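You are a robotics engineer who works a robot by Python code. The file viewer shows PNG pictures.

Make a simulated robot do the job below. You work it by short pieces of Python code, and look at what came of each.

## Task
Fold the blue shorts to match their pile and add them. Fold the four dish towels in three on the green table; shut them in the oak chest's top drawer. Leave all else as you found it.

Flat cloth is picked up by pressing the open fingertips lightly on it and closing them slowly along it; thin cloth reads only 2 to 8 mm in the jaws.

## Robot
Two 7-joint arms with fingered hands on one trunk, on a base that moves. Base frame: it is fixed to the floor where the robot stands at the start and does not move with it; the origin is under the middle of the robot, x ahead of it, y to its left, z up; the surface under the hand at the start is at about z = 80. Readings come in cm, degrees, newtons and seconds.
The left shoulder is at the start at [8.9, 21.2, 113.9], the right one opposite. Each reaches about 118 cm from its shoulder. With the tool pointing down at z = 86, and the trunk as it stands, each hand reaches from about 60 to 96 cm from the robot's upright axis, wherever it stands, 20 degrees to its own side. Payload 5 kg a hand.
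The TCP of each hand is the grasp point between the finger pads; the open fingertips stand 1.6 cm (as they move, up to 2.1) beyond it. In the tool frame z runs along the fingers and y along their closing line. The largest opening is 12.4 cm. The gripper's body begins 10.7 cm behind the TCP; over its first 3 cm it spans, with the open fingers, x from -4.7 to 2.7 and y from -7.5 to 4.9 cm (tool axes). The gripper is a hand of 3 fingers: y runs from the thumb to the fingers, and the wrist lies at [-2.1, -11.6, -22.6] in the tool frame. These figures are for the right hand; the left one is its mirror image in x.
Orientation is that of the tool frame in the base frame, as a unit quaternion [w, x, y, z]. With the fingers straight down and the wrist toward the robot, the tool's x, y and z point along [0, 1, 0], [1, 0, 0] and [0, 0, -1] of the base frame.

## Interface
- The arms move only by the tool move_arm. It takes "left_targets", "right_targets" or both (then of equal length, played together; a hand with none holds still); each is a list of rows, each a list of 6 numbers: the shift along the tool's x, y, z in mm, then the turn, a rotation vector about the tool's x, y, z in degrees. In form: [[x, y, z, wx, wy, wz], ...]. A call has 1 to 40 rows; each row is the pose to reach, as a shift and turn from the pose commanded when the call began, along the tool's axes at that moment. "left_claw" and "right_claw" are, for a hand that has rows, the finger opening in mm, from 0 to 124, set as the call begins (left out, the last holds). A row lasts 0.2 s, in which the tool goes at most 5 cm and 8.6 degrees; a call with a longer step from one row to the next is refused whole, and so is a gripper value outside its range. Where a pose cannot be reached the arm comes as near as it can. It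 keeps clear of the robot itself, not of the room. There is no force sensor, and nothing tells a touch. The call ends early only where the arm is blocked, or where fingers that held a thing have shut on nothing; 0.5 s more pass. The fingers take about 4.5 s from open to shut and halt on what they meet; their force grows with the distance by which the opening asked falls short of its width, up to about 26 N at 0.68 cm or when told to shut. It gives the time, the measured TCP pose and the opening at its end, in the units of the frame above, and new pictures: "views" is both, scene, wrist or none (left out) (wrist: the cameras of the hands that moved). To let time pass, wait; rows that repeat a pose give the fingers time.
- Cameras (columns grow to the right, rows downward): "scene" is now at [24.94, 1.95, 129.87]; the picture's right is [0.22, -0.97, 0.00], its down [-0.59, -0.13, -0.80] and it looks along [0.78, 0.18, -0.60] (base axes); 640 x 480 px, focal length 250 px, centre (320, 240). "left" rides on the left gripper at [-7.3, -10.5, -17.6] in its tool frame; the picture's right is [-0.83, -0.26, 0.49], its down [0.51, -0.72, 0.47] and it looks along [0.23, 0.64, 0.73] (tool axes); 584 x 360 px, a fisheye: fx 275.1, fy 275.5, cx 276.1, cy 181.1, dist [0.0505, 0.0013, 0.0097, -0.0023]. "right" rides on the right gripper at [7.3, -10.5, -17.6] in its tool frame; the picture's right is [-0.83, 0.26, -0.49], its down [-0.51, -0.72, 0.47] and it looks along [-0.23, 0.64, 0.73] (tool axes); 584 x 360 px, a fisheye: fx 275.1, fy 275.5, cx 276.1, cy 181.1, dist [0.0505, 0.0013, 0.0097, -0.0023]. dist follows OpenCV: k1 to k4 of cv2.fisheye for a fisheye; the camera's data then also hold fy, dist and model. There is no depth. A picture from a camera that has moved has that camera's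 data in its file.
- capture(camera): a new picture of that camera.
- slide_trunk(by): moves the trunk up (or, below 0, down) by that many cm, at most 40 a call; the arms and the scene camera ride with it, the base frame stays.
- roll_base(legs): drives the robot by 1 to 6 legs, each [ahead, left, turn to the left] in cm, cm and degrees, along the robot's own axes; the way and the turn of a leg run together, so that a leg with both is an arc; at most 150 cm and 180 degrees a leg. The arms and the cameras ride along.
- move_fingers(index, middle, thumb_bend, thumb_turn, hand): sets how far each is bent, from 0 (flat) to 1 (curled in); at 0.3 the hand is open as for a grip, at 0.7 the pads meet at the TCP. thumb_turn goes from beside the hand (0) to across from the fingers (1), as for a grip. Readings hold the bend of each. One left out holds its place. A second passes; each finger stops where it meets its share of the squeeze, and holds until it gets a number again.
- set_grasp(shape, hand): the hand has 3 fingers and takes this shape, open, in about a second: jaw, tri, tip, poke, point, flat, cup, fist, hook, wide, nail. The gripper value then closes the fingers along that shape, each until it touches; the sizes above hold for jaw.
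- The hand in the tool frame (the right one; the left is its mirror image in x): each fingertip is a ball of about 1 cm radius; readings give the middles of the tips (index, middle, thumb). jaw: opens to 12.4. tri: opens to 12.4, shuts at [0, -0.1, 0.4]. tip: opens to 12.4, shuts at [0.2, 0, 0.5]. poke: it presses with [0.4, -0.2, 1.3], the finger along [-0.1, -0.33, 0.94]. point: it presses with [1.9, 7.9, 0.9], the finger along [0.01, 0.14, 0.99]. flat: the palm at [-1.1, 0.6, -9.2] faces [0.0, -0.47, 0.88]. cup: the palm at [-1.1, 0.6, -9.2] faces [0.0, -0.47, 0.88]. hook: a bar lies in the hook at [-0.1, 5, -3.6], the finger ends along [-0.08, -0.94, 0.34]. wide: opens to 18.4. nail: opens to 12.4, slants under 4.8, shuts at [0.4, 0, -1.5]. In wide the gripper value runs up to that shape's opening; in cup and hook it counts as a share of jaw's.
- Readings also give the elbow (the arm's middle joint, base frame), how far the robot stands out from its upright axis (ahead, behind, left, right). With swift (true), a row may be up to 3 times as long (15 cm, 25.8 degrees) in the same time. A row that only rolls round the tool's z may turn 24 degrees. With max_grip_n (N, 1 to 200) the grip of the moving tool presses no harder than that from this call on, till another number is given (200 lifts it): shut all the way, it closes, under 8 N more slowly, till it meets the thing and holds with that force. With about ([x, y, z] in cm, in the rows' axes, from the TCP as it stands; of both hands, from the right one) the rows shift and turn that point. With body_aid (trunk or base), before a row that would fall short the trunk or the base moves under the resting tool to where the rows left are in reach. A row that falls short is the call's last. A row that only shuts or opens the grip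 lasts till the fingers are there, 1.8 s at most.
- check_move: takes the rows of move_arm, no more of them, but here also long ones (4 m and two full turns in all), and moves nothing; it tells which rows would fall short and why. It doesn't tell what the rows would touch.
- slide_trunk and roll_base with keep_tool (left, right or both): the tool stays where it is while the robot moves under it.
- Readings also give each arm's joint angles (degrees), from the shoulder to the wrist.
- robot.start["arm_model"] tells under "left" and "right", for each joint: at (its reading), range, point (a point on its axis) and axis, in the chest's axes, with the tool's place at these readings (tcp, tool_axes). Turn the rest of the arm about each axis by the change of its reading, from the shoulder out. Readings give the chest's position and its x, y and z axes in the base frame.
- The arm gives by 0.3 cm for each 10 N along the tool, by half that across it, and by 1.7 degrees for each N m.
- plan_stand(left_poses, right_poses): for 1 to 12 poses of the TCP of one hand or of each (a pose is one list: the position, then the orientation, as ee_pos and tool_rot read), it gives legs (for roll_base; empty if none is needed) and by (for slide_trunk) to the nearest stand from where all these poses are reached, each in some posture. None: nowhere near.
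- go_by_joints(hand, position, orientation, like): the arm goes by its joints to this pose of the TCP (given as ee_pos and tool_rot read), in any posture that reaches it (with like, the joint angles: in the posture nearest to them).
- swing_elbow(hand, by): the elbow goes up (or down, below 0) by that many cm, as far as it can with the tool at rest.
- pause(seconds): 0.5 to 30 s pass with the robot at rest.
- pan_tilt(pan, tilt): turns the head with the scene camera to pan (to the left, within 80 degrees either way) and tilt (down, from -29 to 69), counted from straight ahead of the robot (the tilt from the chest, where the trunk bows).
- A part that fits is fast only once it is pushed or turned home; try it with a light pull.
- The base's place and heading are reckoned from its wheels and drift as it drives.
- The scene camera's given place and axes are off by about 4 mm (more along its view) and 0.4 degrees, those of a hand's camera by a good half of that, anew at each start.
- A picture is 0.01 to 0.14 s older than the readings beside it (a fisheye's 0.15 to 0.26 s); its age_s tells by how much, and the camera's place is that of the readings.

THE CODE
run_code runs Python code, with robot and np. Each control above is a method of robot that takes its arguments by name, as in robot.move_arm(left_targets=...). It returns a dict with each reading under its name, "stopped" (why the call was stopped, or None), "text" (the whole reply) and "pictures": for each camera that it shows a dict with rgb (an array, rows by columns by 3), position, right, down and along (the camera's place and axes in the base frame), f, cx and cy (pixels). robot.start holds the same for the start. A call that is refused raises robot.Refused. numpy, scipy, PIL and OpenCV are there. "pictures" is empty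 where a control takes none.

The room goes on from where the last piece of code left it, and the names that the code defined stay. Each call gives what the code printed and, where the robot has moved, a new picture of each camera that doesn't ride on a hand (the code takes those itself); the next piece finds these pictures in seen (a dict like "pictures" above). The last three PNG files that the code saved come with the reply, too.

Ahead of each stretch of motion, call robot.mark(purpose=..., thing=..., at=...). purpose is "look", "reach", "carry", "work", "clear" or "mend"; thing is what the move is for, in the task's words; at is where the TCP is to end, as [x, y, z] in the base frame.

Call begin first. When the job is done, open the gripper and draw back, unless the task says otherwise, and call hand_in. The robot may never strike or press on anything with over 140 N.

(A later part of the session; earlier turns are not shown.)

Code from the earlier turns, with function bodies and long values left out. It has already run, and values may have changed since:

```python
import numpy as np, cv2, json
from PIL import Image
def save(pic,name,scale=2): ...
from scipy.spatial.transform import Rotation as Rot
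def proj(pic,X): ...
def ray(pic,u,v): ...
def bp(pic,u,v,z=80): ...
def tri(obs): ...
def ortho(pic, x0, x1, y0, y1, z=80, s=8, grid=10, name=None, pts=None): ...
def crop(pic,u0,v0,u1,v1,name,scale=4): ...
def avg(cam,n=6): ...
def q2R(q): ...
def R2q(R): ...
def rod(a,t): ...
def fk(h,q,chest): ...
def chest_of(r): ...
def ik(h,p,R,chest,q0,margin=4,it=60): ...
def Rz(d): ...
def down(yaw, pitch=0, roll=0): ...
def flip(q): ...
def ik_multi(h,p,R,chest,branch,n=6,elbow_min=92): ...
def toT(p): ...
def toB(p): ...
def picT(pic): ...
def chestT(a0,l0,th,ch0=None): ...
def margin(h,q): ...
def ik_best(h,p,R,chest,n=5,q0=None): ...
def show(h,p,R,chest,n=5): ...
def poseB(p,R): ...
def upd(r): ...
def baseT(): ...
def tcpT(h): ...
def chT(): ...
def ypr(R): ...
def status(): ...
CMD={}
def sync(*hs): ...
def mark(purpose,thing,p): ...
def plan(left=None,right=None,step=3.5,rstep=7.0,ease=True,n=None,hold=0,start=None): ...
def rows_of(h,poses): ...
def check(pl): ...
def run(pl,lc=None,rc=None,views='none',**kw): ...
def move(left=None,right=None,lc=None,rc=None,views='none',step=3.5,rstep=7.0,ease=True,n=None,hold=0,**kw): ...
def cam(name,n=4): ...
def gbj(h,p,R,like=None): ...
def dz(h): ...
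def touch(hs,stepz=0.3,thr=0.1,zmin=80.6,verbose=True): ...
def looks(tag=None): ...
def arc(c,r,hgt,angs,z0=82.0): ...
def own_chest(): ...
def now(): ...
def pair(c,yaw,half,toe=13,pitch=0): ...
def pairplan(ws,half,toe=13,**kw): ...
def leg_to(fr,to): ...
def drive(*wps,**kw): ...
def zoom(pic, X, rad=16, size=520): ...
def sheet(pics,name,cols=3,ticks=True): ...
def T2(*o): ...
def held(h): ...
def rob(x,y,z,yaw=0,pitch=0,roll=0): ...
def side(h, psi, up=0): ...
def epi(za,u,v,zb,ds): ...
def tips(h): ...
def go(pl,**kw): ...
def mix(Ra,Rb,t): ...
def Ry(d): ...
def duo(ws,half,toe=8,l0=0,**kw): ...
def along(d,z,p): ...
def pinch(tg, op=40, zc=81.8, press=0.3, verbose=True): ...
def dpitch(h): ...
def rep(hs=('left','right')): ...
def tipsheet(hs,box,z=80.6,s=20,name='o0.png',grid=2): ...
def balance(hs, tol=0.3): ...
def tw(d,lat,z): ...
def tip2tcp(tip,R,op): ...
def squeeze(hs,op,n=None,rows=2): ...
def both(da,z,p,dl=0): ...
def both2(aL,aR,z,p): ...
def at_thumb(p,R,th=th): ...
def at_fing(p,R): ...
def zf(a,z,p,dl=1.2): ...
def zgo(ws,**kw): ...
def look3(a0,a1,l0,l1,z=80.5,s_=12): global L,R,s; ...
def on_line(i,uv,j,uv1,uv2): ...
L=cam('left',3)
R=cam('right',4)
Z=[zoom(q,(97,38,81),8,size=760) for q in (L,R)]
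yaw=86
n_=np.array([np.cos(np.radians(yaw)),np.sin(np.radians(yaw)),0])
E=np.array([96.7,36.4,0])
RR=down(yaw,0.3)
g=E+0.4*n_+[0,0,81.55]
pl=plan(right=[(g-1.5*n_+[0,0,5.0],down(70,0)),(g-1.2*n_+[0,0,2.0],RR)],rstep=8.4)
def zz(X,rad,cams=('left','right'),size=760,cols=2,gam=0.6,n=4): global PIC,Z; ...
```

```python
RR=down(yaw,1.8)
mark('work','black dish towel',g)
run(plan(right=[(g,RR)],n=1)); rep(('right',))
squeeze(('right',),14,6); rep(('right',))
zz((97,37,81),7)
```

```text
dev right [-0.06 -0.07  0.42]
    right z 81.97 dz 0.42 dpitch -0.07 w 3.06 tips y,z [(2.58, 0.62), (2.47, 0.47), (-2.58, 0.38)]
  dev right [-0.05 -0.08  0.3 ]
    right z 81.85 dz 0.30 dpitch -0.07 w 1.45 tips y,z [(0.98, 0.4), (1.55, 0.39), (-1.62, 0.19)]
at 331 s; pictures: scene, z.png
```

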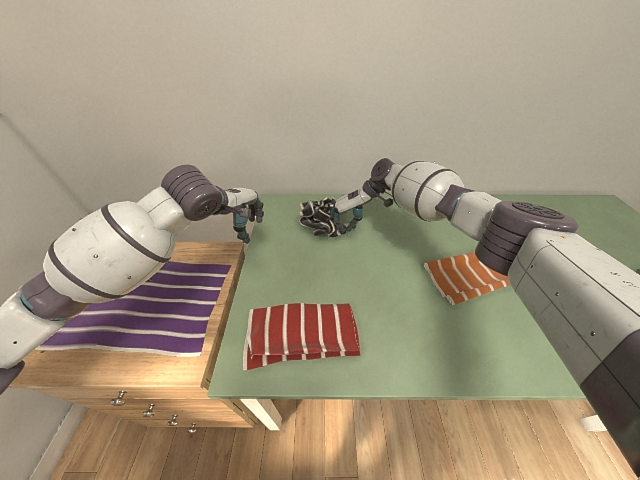

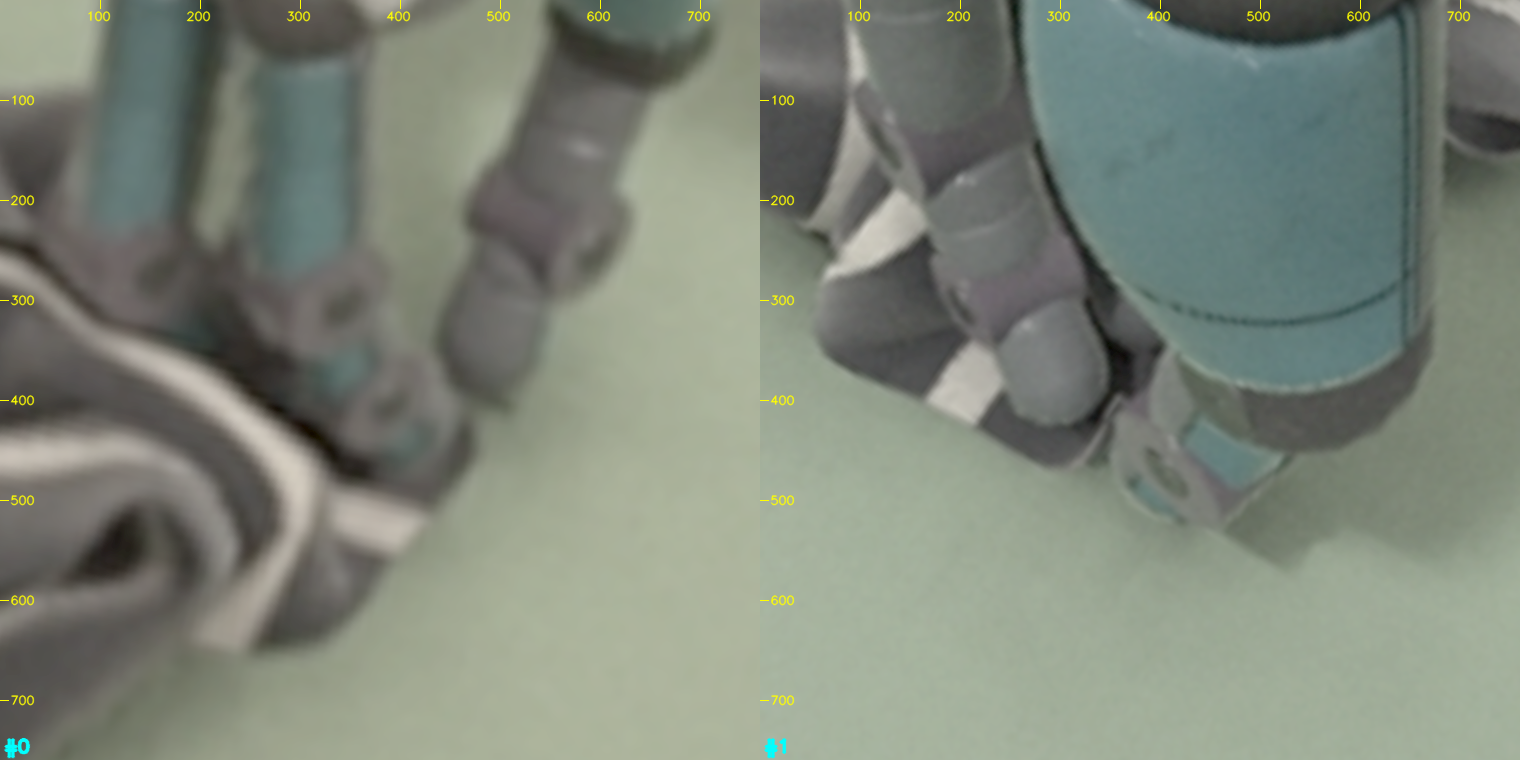

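```python
squeeze(('right',),0,200); rep(('right',)); print(held('right'))
print(go(plan(right=[(g+[-0.5,0,3],RR),(g+[-2.5,0.5,8],down(80,2))],step=2.5))); print(held('right'))
zz((95,38,87),9)
```

```text
right z 81.65 dz 0.10 dpitch 0.16 w 0.37 tips y,z [(0.45, 0.24), (0.72, 0.16), (-0.27, -0.07)]
0.85
STOPPED: stopped in row 6 (right hand): the held thing left the tool; the commanded pose is now the measured one
False
0.81
at 334 s; pictures: scene, z.png
```

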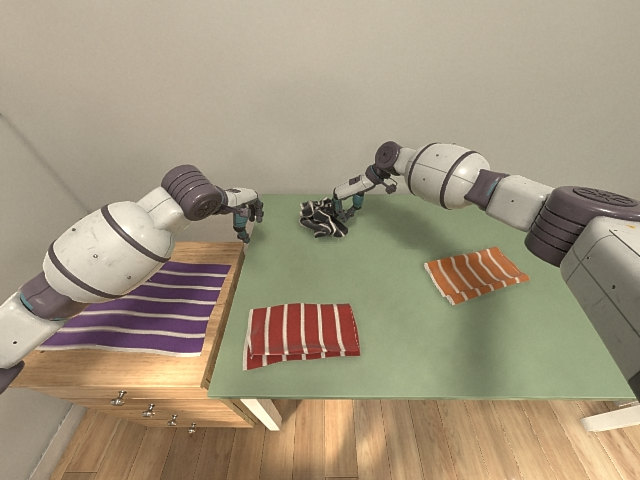

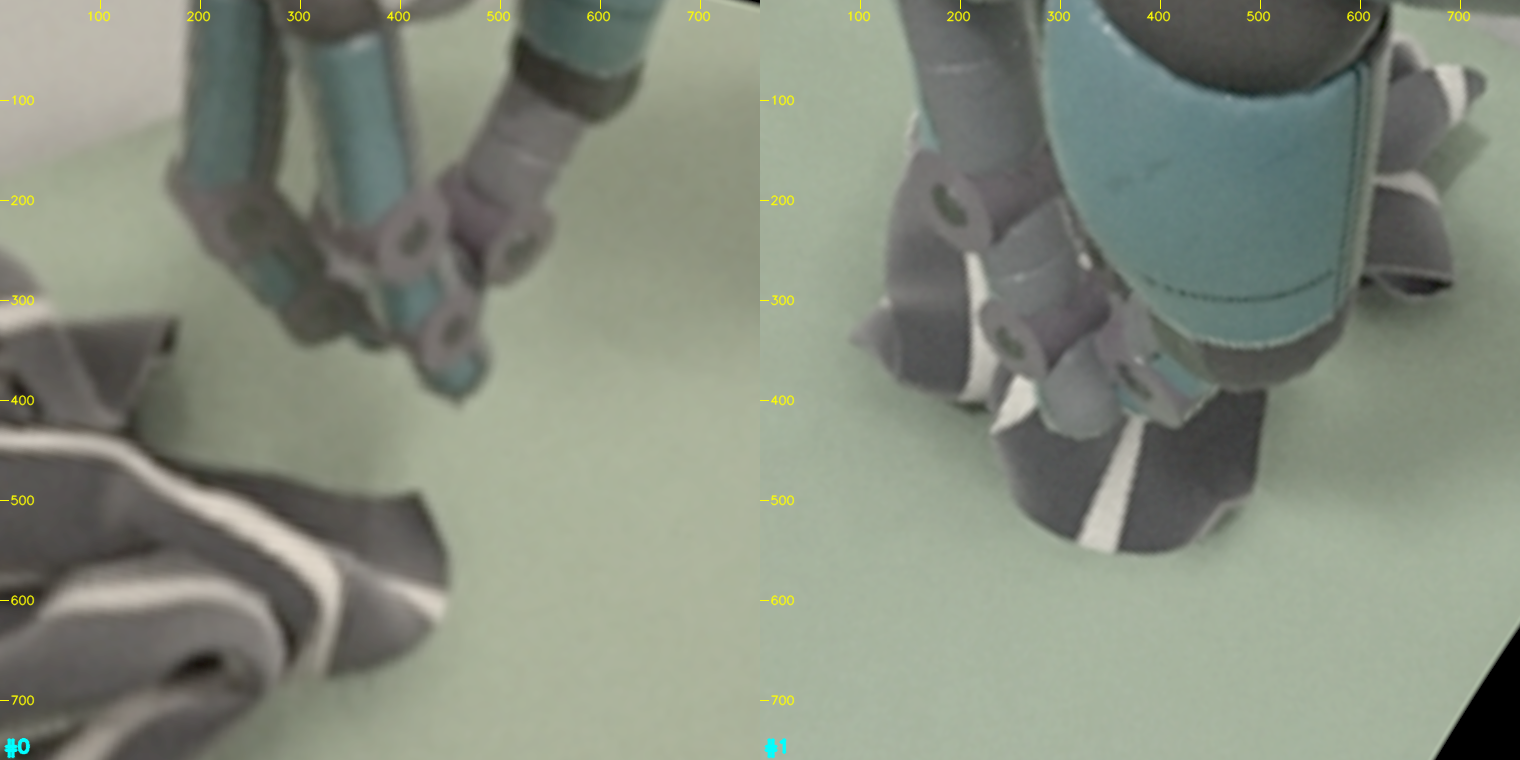

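```python
status()
zz((95.5,39,81.5),8,cams=('left','right','scene'),n=6)
im=ortho(PIC['right'],88,110,28,54,z=80.4,s=30,grid=2); im2=ortho(PIC['left'],88,110,28,54,z=80.4,s=30,grid=2)
Image.fromarray(np.clip((np.hstack([im2,im])/255.)**0.6*255,0,255).astype(np.uint8)).save('o1.png')
```

```text
t 333.6 base [9.3, 46.4, 0.0] chest [12.4, 46.1, 132.1] bow 19.4 travel [-50.1, 6.3] stopped stopped in row 6 (right hand): the held thing left the tool; the commanded pose is now the measured one
   left [79.92, 66.03, 97.09] [-11.7, 5.0, 0.2] w 5.8 q [57, 48, -41, 117, 37, -75, 37] elbow [37, 101, 106]
  right [94.32, 37.29, 89.22] [80.4, 2.0, 0.0] w 0.0 q [93, 30, -86, 62, 113, -57, -61] elbow [56, 4, 120]
at 334 s; pictures: z.png, o1.png
```

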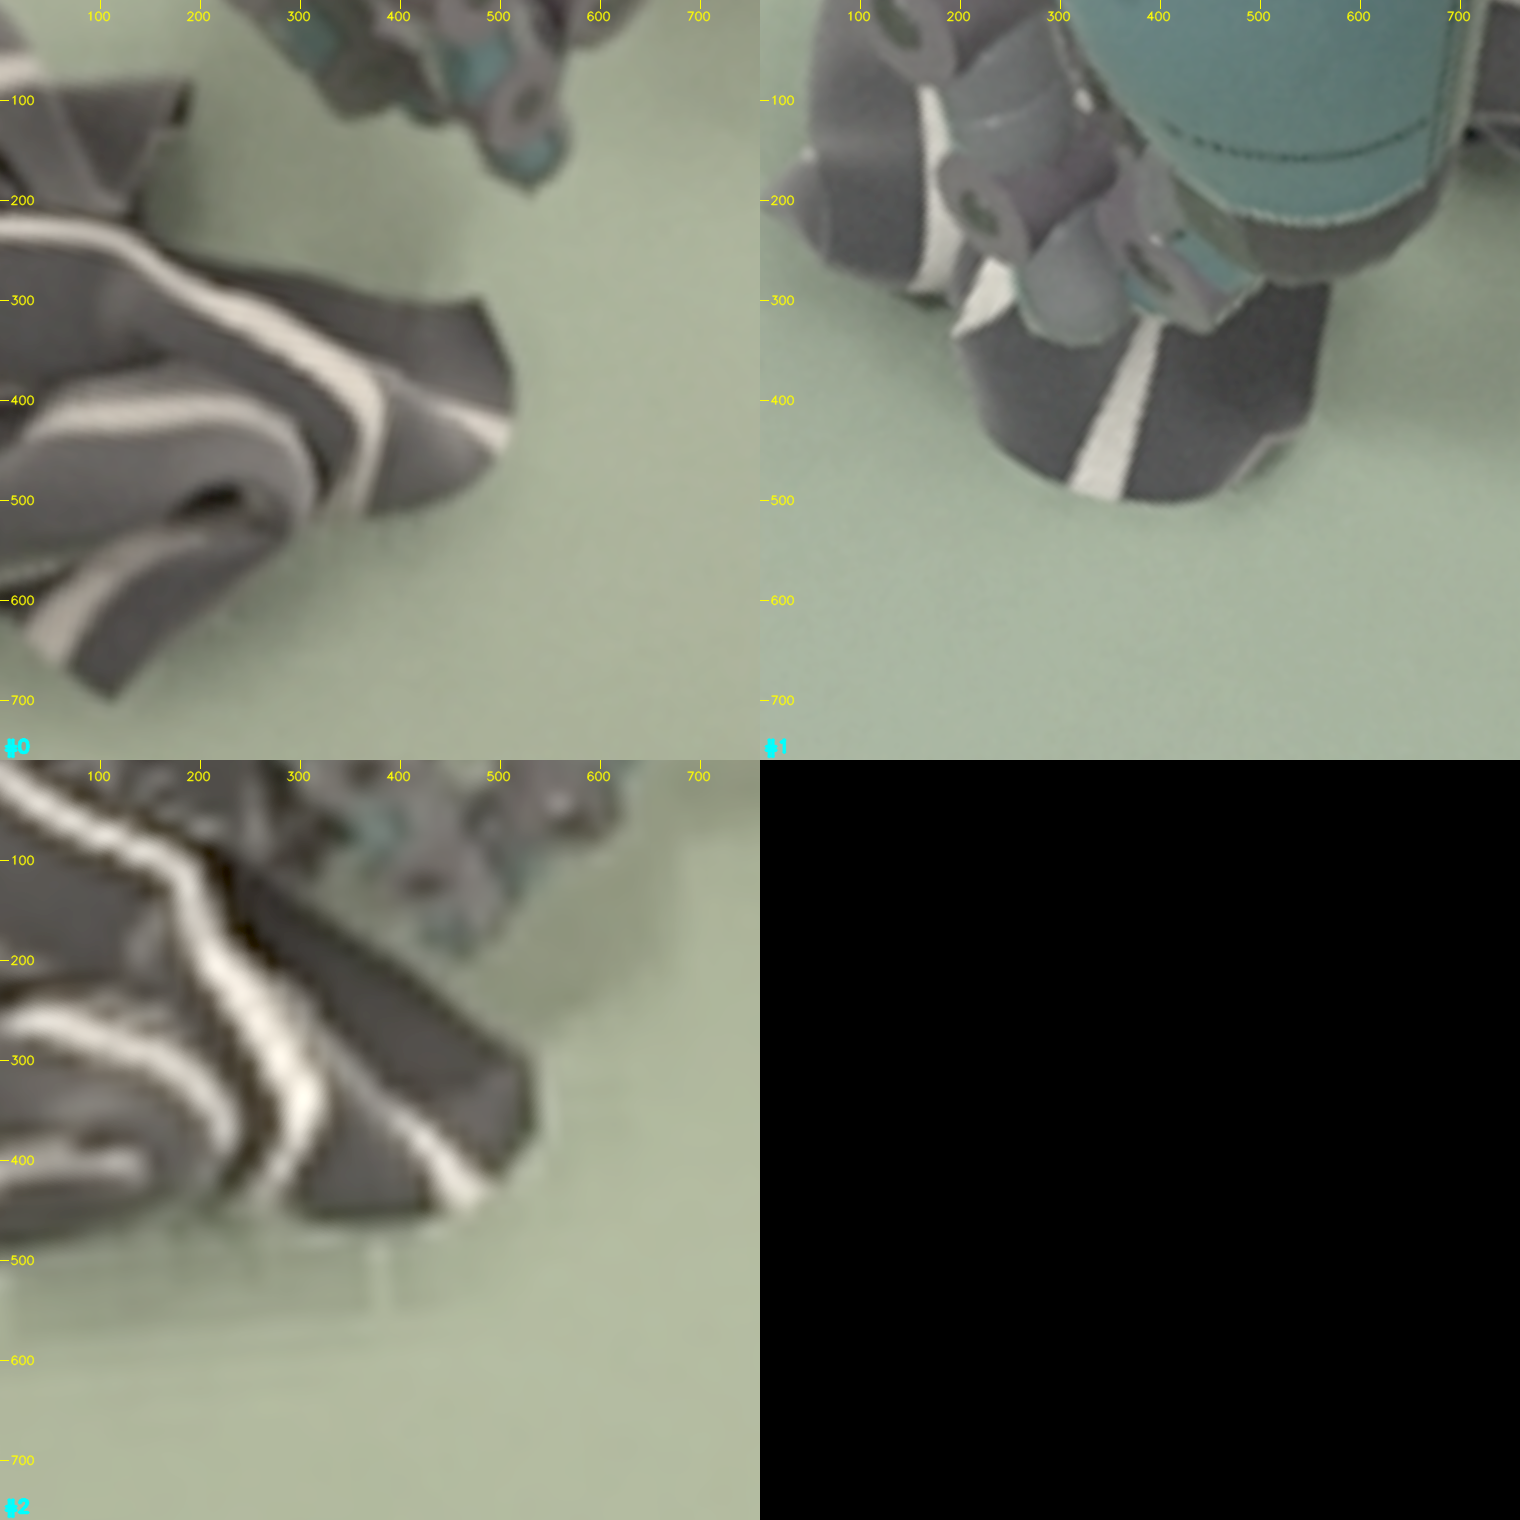

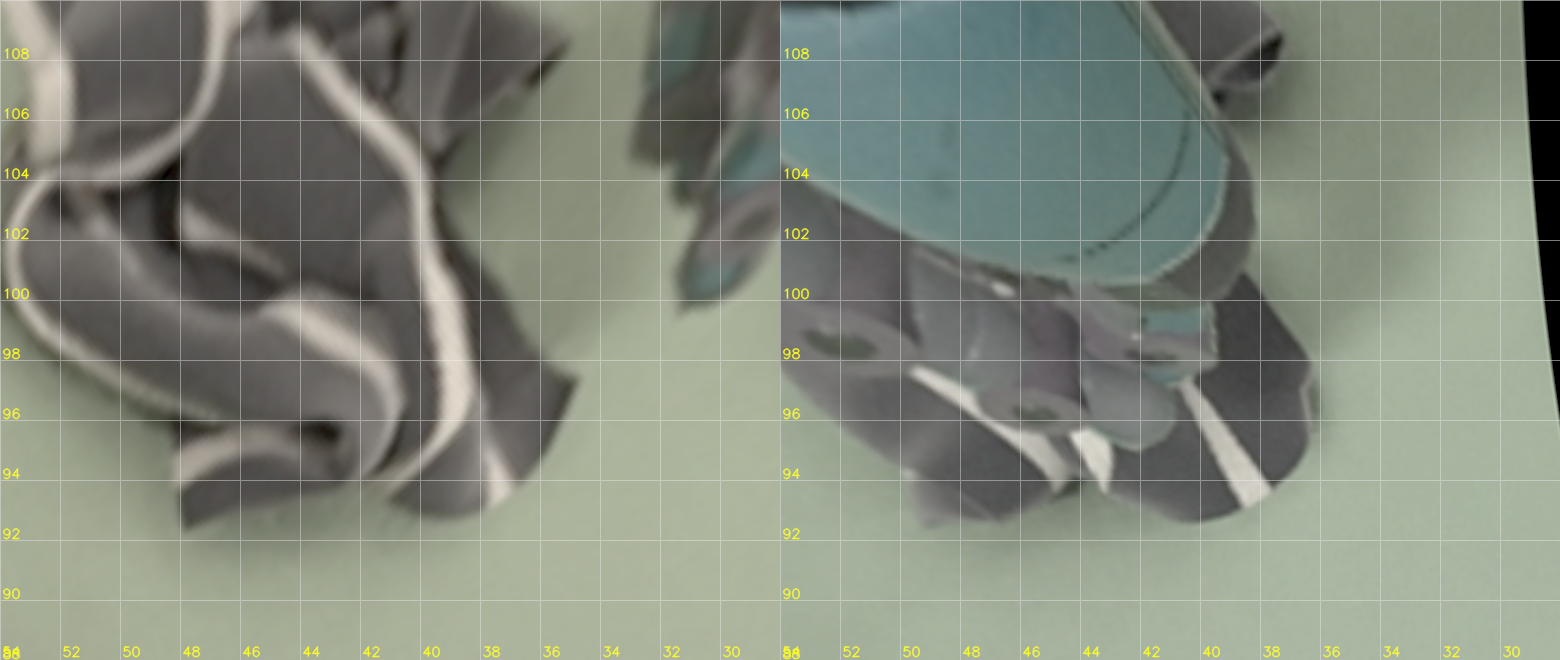

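```python
T2((0,480,298),(1,505,440)); T2((0,480,298),(1,553,425)); T2((0,480,298),(2,528,295))
T2((0,505,440),(1,340,492)); T2((0,345,512),(1,200,330)); T2((0,440,492),(1,225,420))
print([np.round(q['position'],1) for q in Z])
for uv in [(553,425),(562,350),(570,290)]: print(uv,np.round(on_line(1,uv,0,(420,305),(200,258)),1))
for uv in [(345,470),(365,400),(385,330)]: print('stripe1',np.round(on_line(1,uv,0,(505,440),(385,375)),1))
```

```text
[96.1 36.  82. ] [[-5.7, -4.9], [-3.1, 7.5]]
[96.9 35.6 81.5] [[-16.6, -14.9], [-9.6, 22.1]]
[96.3 35.8 82.2] [[-6.5, -21.7], [-1.9, 23.2]]
[93.2 37.7 80.9] [[-7.1, -5.3], [-3.5, 8.4]]
[93.  42.1 81.8] [[-13.8, -11.7], [-6.6, 15.5]]
[92.2 40.2 81.6] [[-8.1, -6.2], [-3.9, 9.2]]
[array([ 66.7,  61.2, 113.6]), array([ 85.4,  27.6, 106.4]), array([ 27.4,  46.2, 147.6])]
(553, 425) [97.9 36.1 80.5]
(562, 350) [99.3 37.3 80.7]
(570, 290) [100.6  38.3  80.8]
stripe1 [93.7 38.  81.1]
stripe1 [94.9 38.8 81.6]
stripe1 [96.1 39.5 82.2]
at 334 s; pictures: none, as the robot has not moved
```

```python
sync()
g=np.array([97.3,38.35,81.5]); RR=down(22,-0.2)
mark('mend','black dish towel',g)
print(go(plan(right=[(g+[-0.6,-1.0,5.5],down(35,0)),(g+[0,-0.7,2.2],RR),(g+[0,-0.1,0.7],RR),(g,RR)],rstep=8.4,step=2),rc=37)); rep(('right',)); print(tips('right'))
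zz((96.5,38.5,81.5),7)
```

```text
dev right [ 0.12 -0.02  0.48]
True
    right z 81.98 dz 0.48 dpitch 0.25 w 3.61 tips y,z [(2.71, 0.58), (2.83, 0.52), (-2.97, 0.38)]
[[ 99.64706362  40.05669867  81.40450919]
 [100.5726979   38.06814142  81.45874229]
 [ 94.68285125  37.17385644  81.59716503]]
at 336 s; pictures: scene, z.png
```

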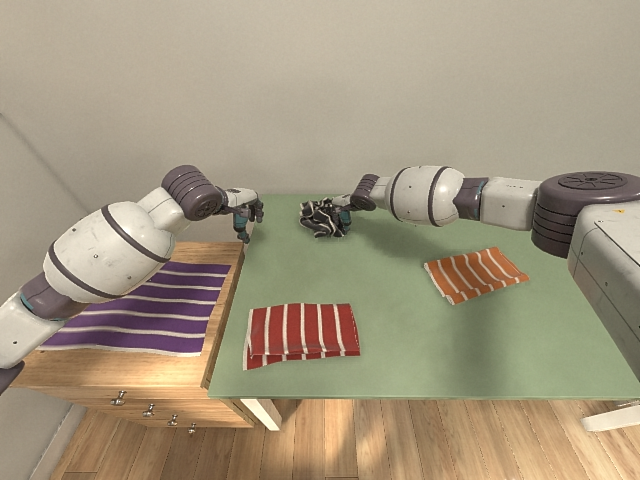

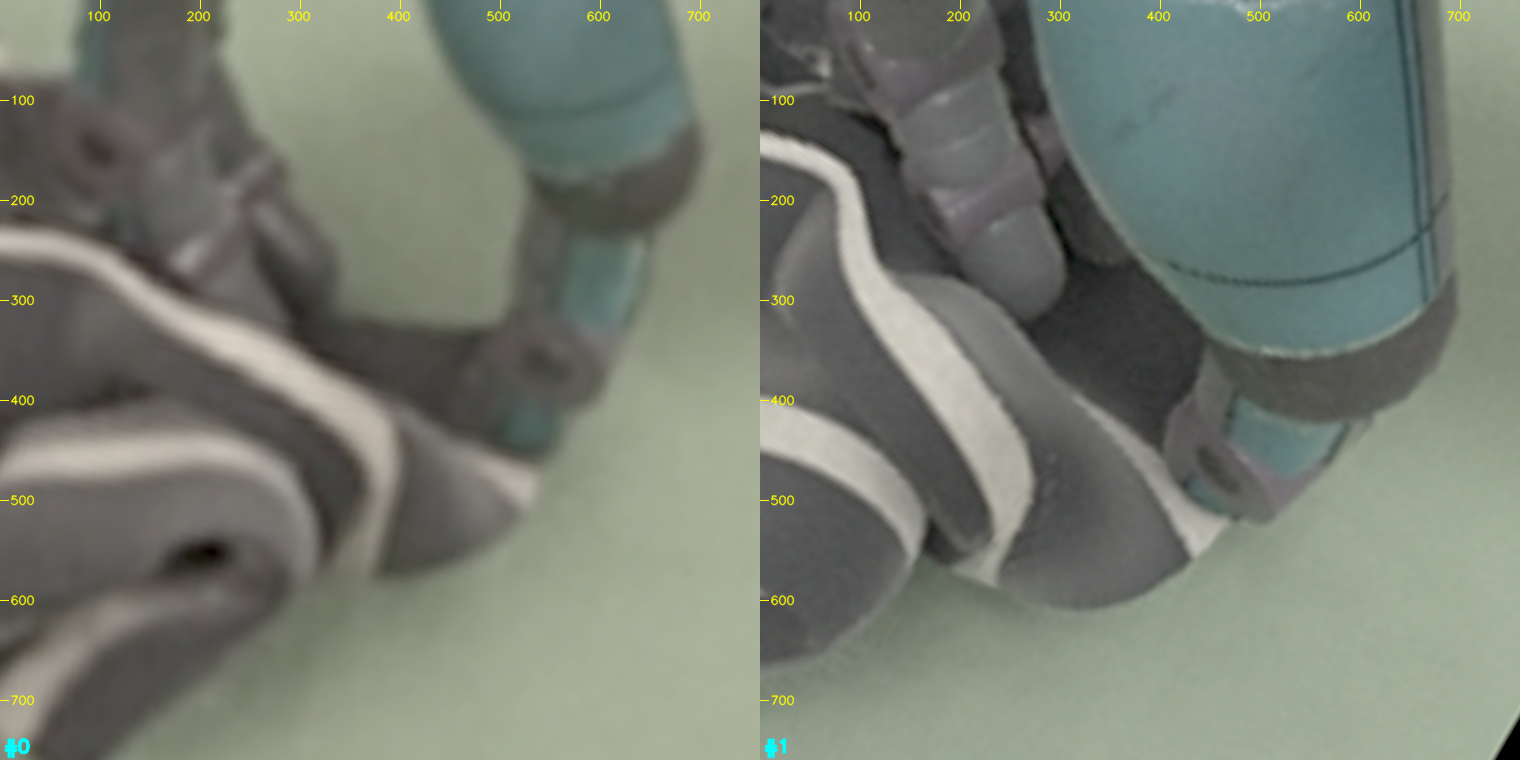

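```python
RR=down(22,0.4); run(plan(right=[(g,RR)],n=1))
squeeze(('right',),17,6); rep(('right',))
zz((96.5,38.5,81.5),7)
```

```text
dev right [ 0.08 -0.02  0.47]
  dev right [0.11 0.07 0.39]
    right z 81.89 dz 0.39 dpitch 0.32 w 1.53 tips y,z [(1.37, 0.4), (1.5, 0.4), (-1.58, 0.19)]
at 338 s; pictures: scene, z.png
```

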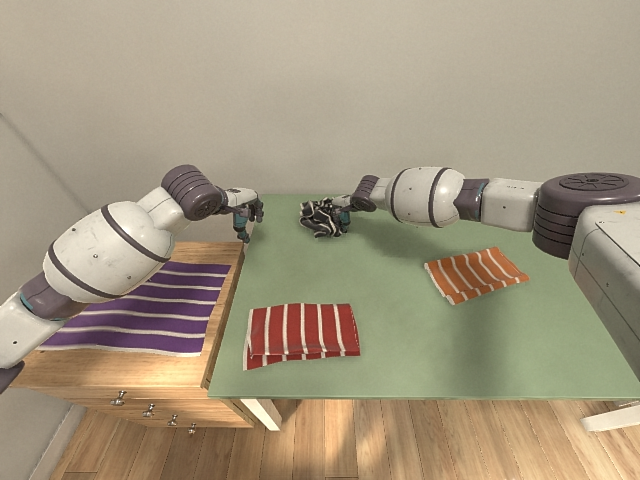

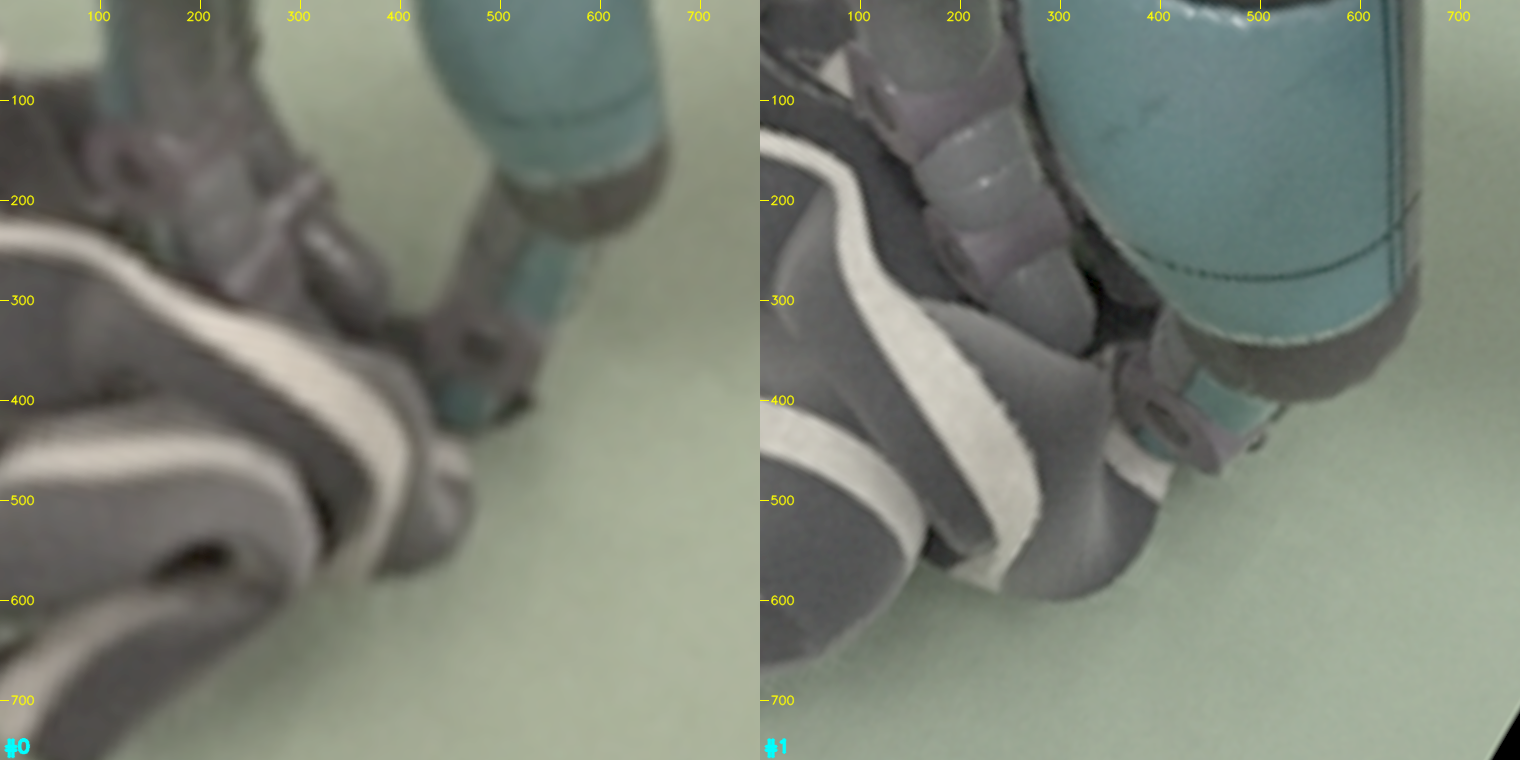

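```python
squeeze(('right',),0,200); rep(('right',)); print(held('right'))
mark('carry','black dish towel',(83,38,137))
print(go(plan(right=[(g+[-0.3,0,3],RR),(g+[-3,0,13],down(22,8))],step=2.8))); print(held('right'))
zz((96,40,89),13)
```

```text
dev right [0.11 0.   0.28]
    right z 81.78 dz 0.28 dpitch 0.32 w 0.63 tips y,z [(0.8, 0.34), (0.34, 0.12), (-0.86, 0.06)]
1.43
True
0.94
at 342 s; pictures: scene, z.png
```

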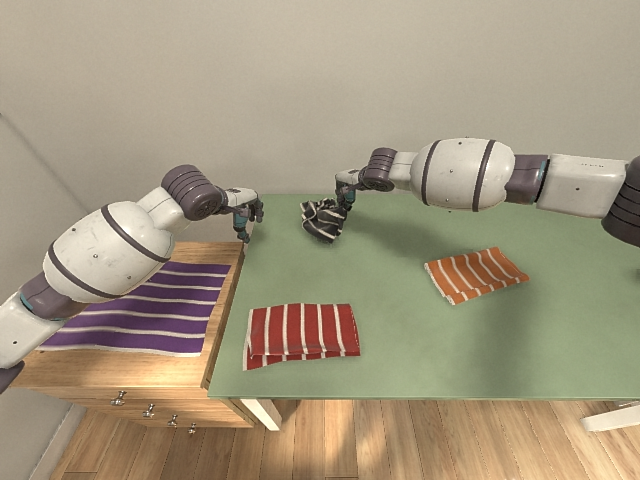

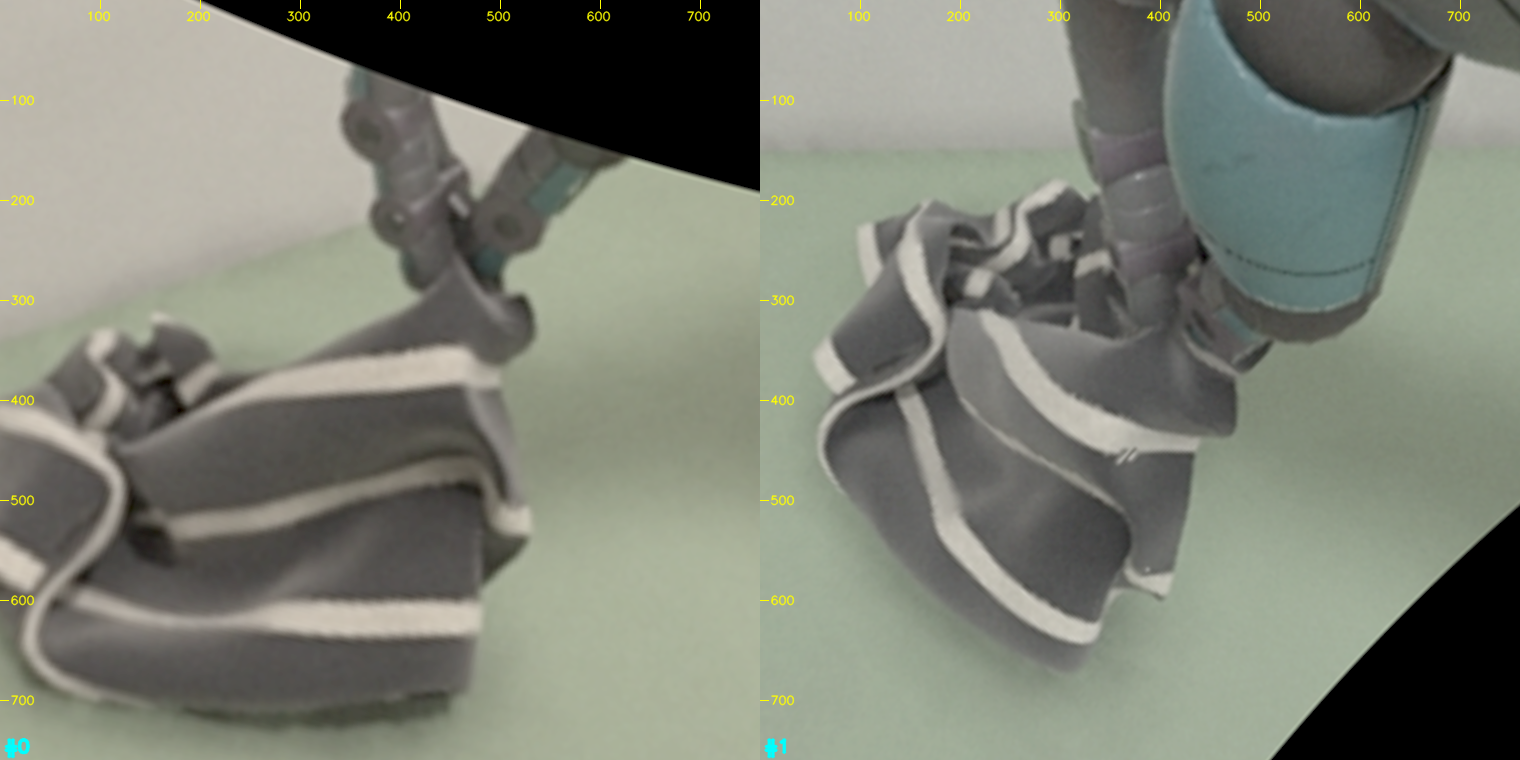

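```python
pl=plan(right=[((91,38,110),down(20,20)),((86,38,132),down(20,40))],left=[((74,68,100),mix(CMD['left'][1],side('left',-45,-20),0.5)),((68,66,103),side('left',-45,-20))],step=3.2)
print(check(pl)[:600])
```

```text
every row is in reach
left fingertips at the last pose, as now bent (base frame): [[50.9, 84.6, 103.7], [50.1, 85.0, 101.3], [46.5, 77.9, 102.9]]
right fingertips at the last pose, as now bent (base frame): [[73.3, 60.5, 132.1], [74.4, 58.5, 132.1], [73.1, 58.8, 131.7]]
at 342 s; pictures: scene
```

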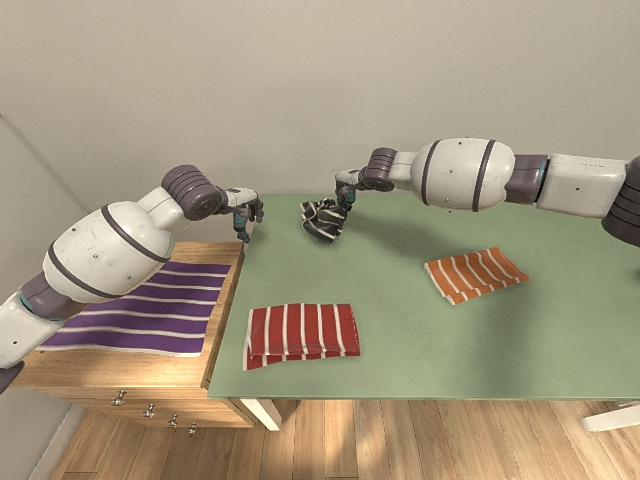

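```python
print(go(plan(right=[((91,38,110),down(20,20)),((85,38,131),down(20,40))],step=3.2))); print(held('right'))
upd(robot.slide_trunk(by=5.5)); sync(); status()
zz((86,38,112),32,cams=('left','scene','right'))
```

```text
True
1.0
t 347.0 base [9.3, 46.4, 0.0] chest [8.8, 46.1, 137.5] bow 8.9 travel [-55.6, 0.8] stopped None
   left [80.04, 66.02, 102.39] [-11.7, 5.1, -0.1] w 5.81 q [44, 40, -33, 111, 35, -77, 28] elbow [35, 96, 108]
  right [85.24, 38.1, 136.38] [20.2, 40.1, 0.1] w 0.0 q [75, 43, -47, 117, 32, -62, 45] elbow [45, -6, 124]
at 347 s; pictures: scene, z.png
```

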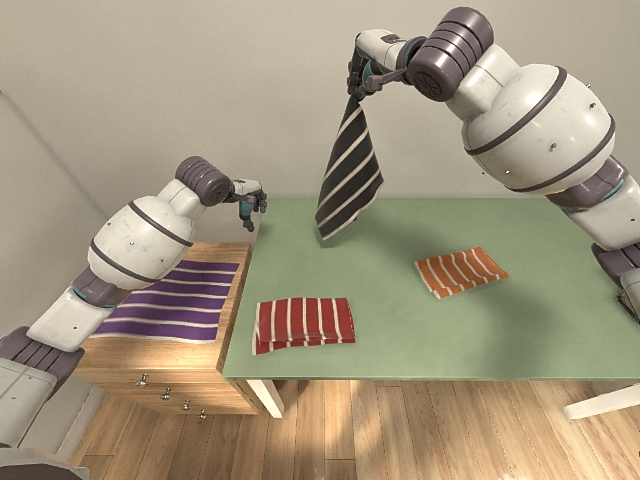

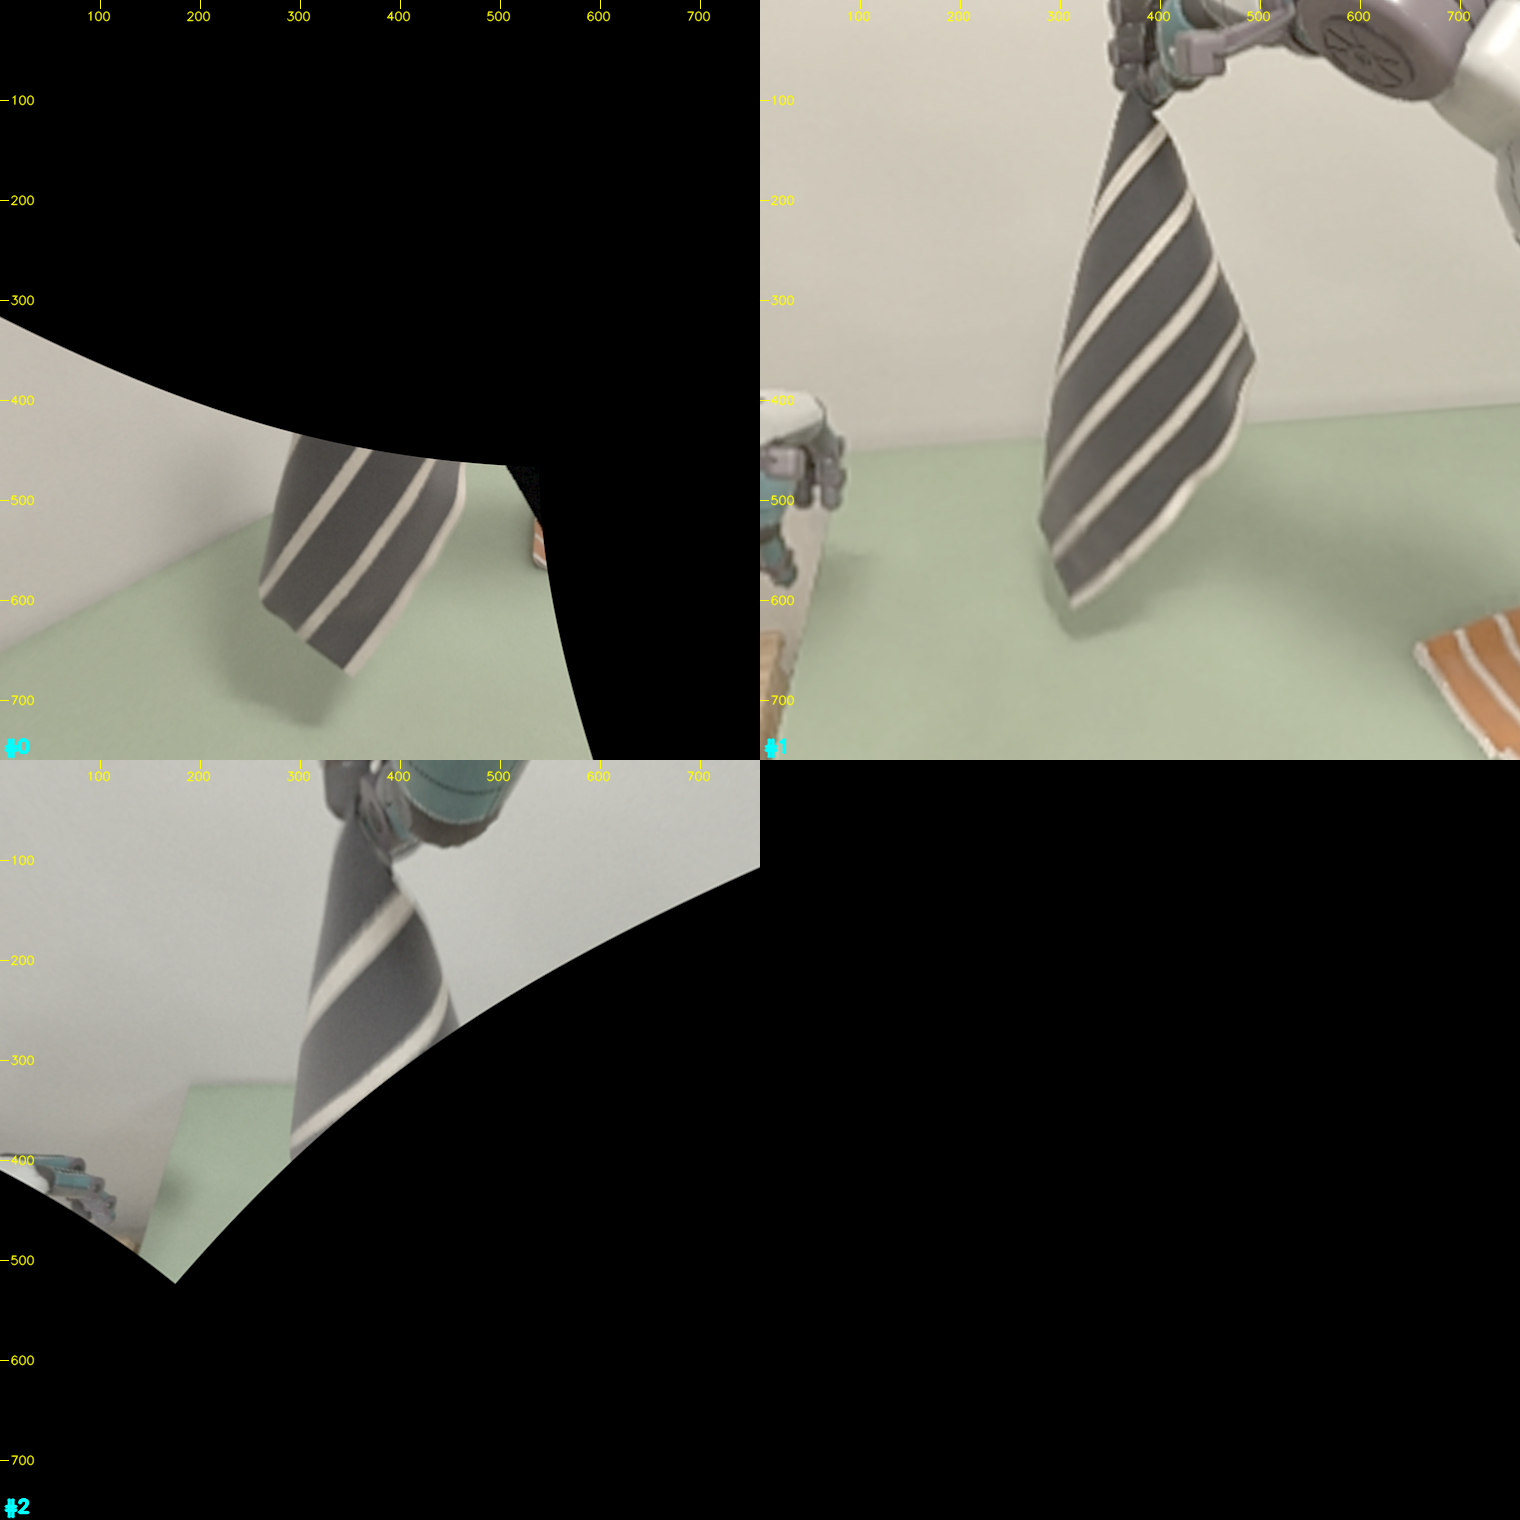

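```python
for psi,up,p in [(-5,-25,(90,40,136.5)),(-15,-25,(90,36,136.5)),(-25,-30,(88,32,136.5)),(-30,-40,(88,28,136.5))]:
    Rr=side('right',psi,up); print(psi,up,round(np.degrees(Rot.from_matrix(CMD['right'][1].T@Rr).magnitude())),check(plan(right=[(p,Rr)]))[:260].split('\n')[0])
for psi,up,p in [(-15,-10,(80,41,109)),(0,-10,(80,38,109)),(10,-10,(80,36,109)),(-30,-10,(80,41,109))]:
    print('L',psi,check(plan(left=[((70,56,107),side('left',psi-15,up-15)),(p,side('left',psi,up))]))[:260].split('\n')[0])
```

```text
-5 -25 109 every row is in reach
-15 -25 116 every row is in reach
-25 -30 124 every row is in reach
-30 -40 130 every row is in reach
L -15 every row is in reach
L 0 every row is in reach
L 10 every row is in reach
L -30 every row is in reach
at 350 s; pictures: scene
```

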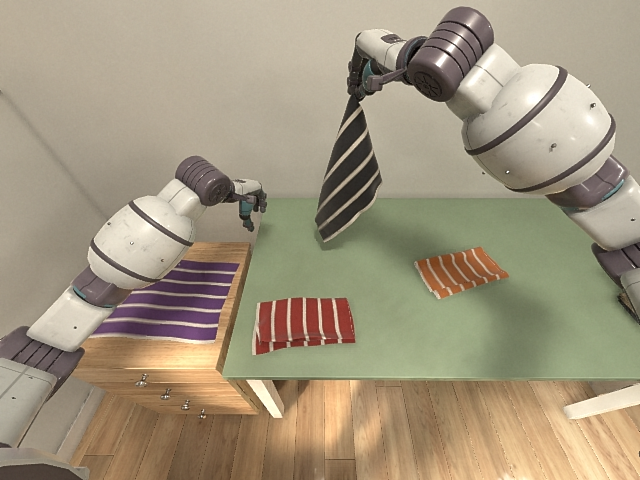

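```python
mark('reach','black dish towel',(66,50,109))
pl=plan(right=[((88,35,137.5),side('right',-20,-30))],left=[((66,51,110),side('left',-30,-15))],rstep=7)
print(go(pl,lc=60)); print(held('right')); status()
zz((85,36,112),24,cams=('left','scene'))
```

```text
dev right [-0.18  0.03  0.24]
True
1.23
t 355.1 base [9.3, 46.4, 0.0] chest [8.6, 46.1, 137.5] bow 8.7 travel [-55.6, 0.8] stopped None
   left [65.91, 50.99, 110.22] [59.9, 0.2, -74.9] w 5.81 q [5, 10, -30, 136, -41, -65, 118] elbow [11, 74, 90]
  right [87.82, 35.03, 137.74] [-110.3, 0.4, 59.9] w 0.0 q [63, -12, -22, 93, -65, -115, 108] elbow [50, 36, 113]
at 355 s; pictures: scene, z.png
```

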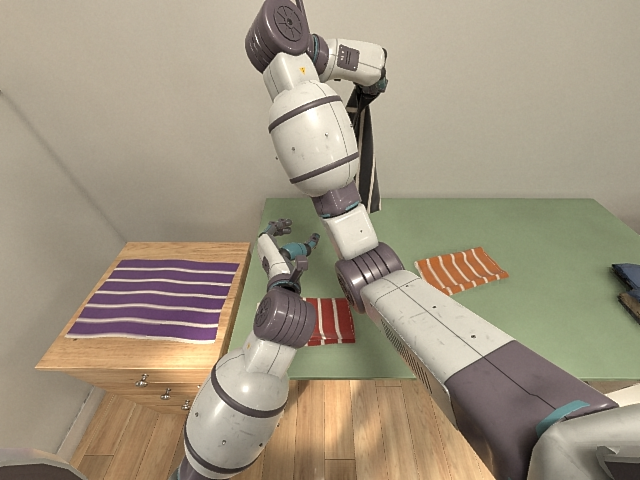

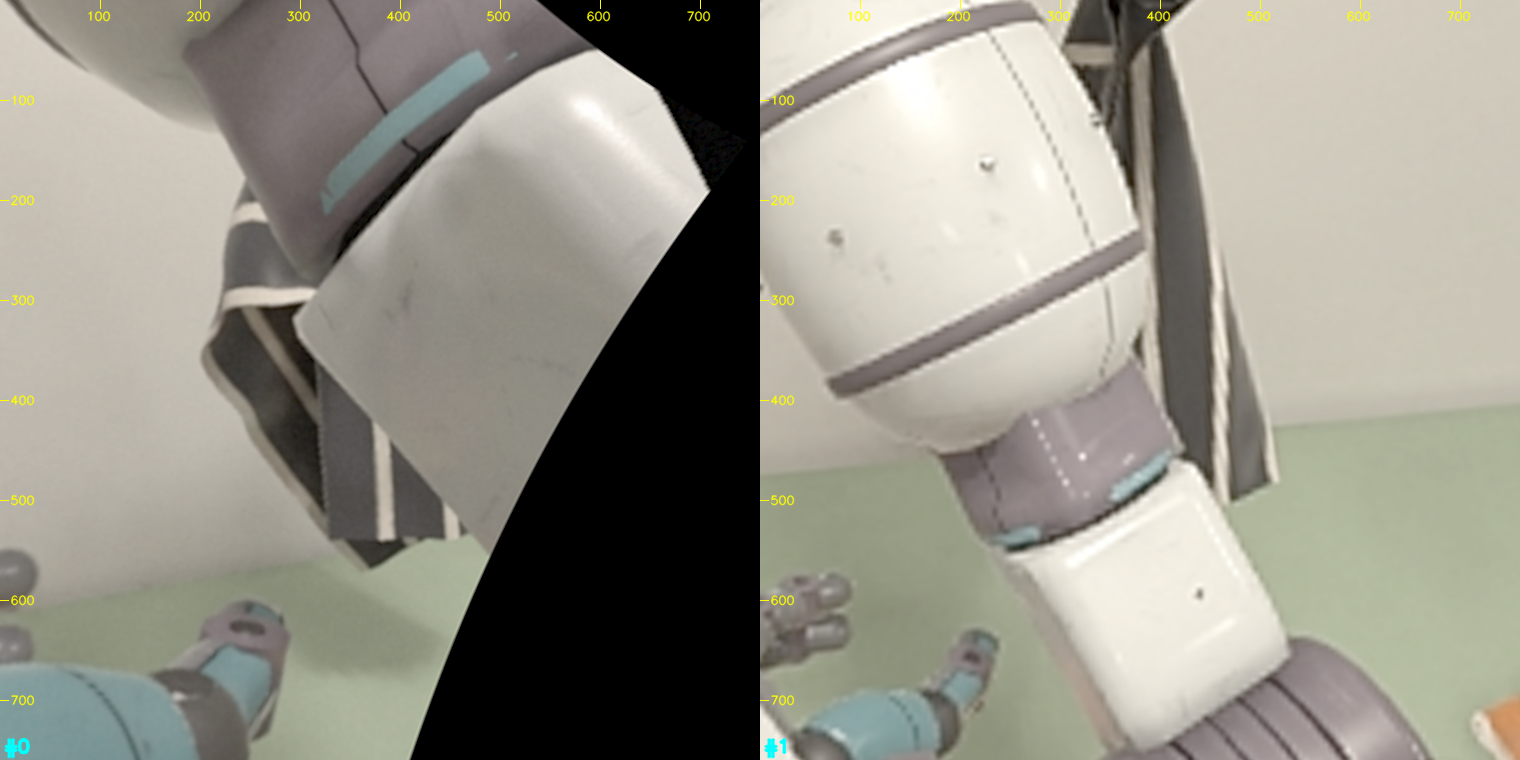

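```python
print([ (j['range']) for j in robot.start['arm_model']['right']['joints']] if 'joints' in robot.start['arm_model']['right'] else robot.start['arm_model']['right'].keys())
r=upd(robot.swing_elbow(hand='right',by=14)); print(r['text'][:200]); sync(); status(); print(held('right'))
zz((85,36,112),24,cams=('left','scene'))
```

```text
dict_keys(['at', 'range', 'point', 'axis', 'slides', 'tcp', 'tool_axes'])
time: 355.9
left_ee_pos: [50.13, 66.57, 110.21]
left_tool_rot: [0.603, 0.104, 0.787, -0.076]
left_grip_width: 5.81
left_shape: jaw
left_bend: [0.51, 0.51, 0.53, 1.0]
left_fingertips: [[-0.9, 3.9, 0.46
t 355.9 base [9.3, 46.4, 0.0] chest [8.6, 46.1, 137.5] bow 8.7 travel [-55.6, 0.8] stopped None
   left [65.92, 50.98, 110.21] [59.9, 0.3, -74.9] w 5.81 q [5, 10, -30, 136, -41, -65, 118] elbow [11, 74, 90]
  right [87.82, 35.02, 137.73] [-110.3, 0.4, 59.9] w 0.0 q [63, -12, -22, 93, -65, -115, 108] elbow [50, 36, 113]
1.23
at 356 s; pictures: scene, z.png
```

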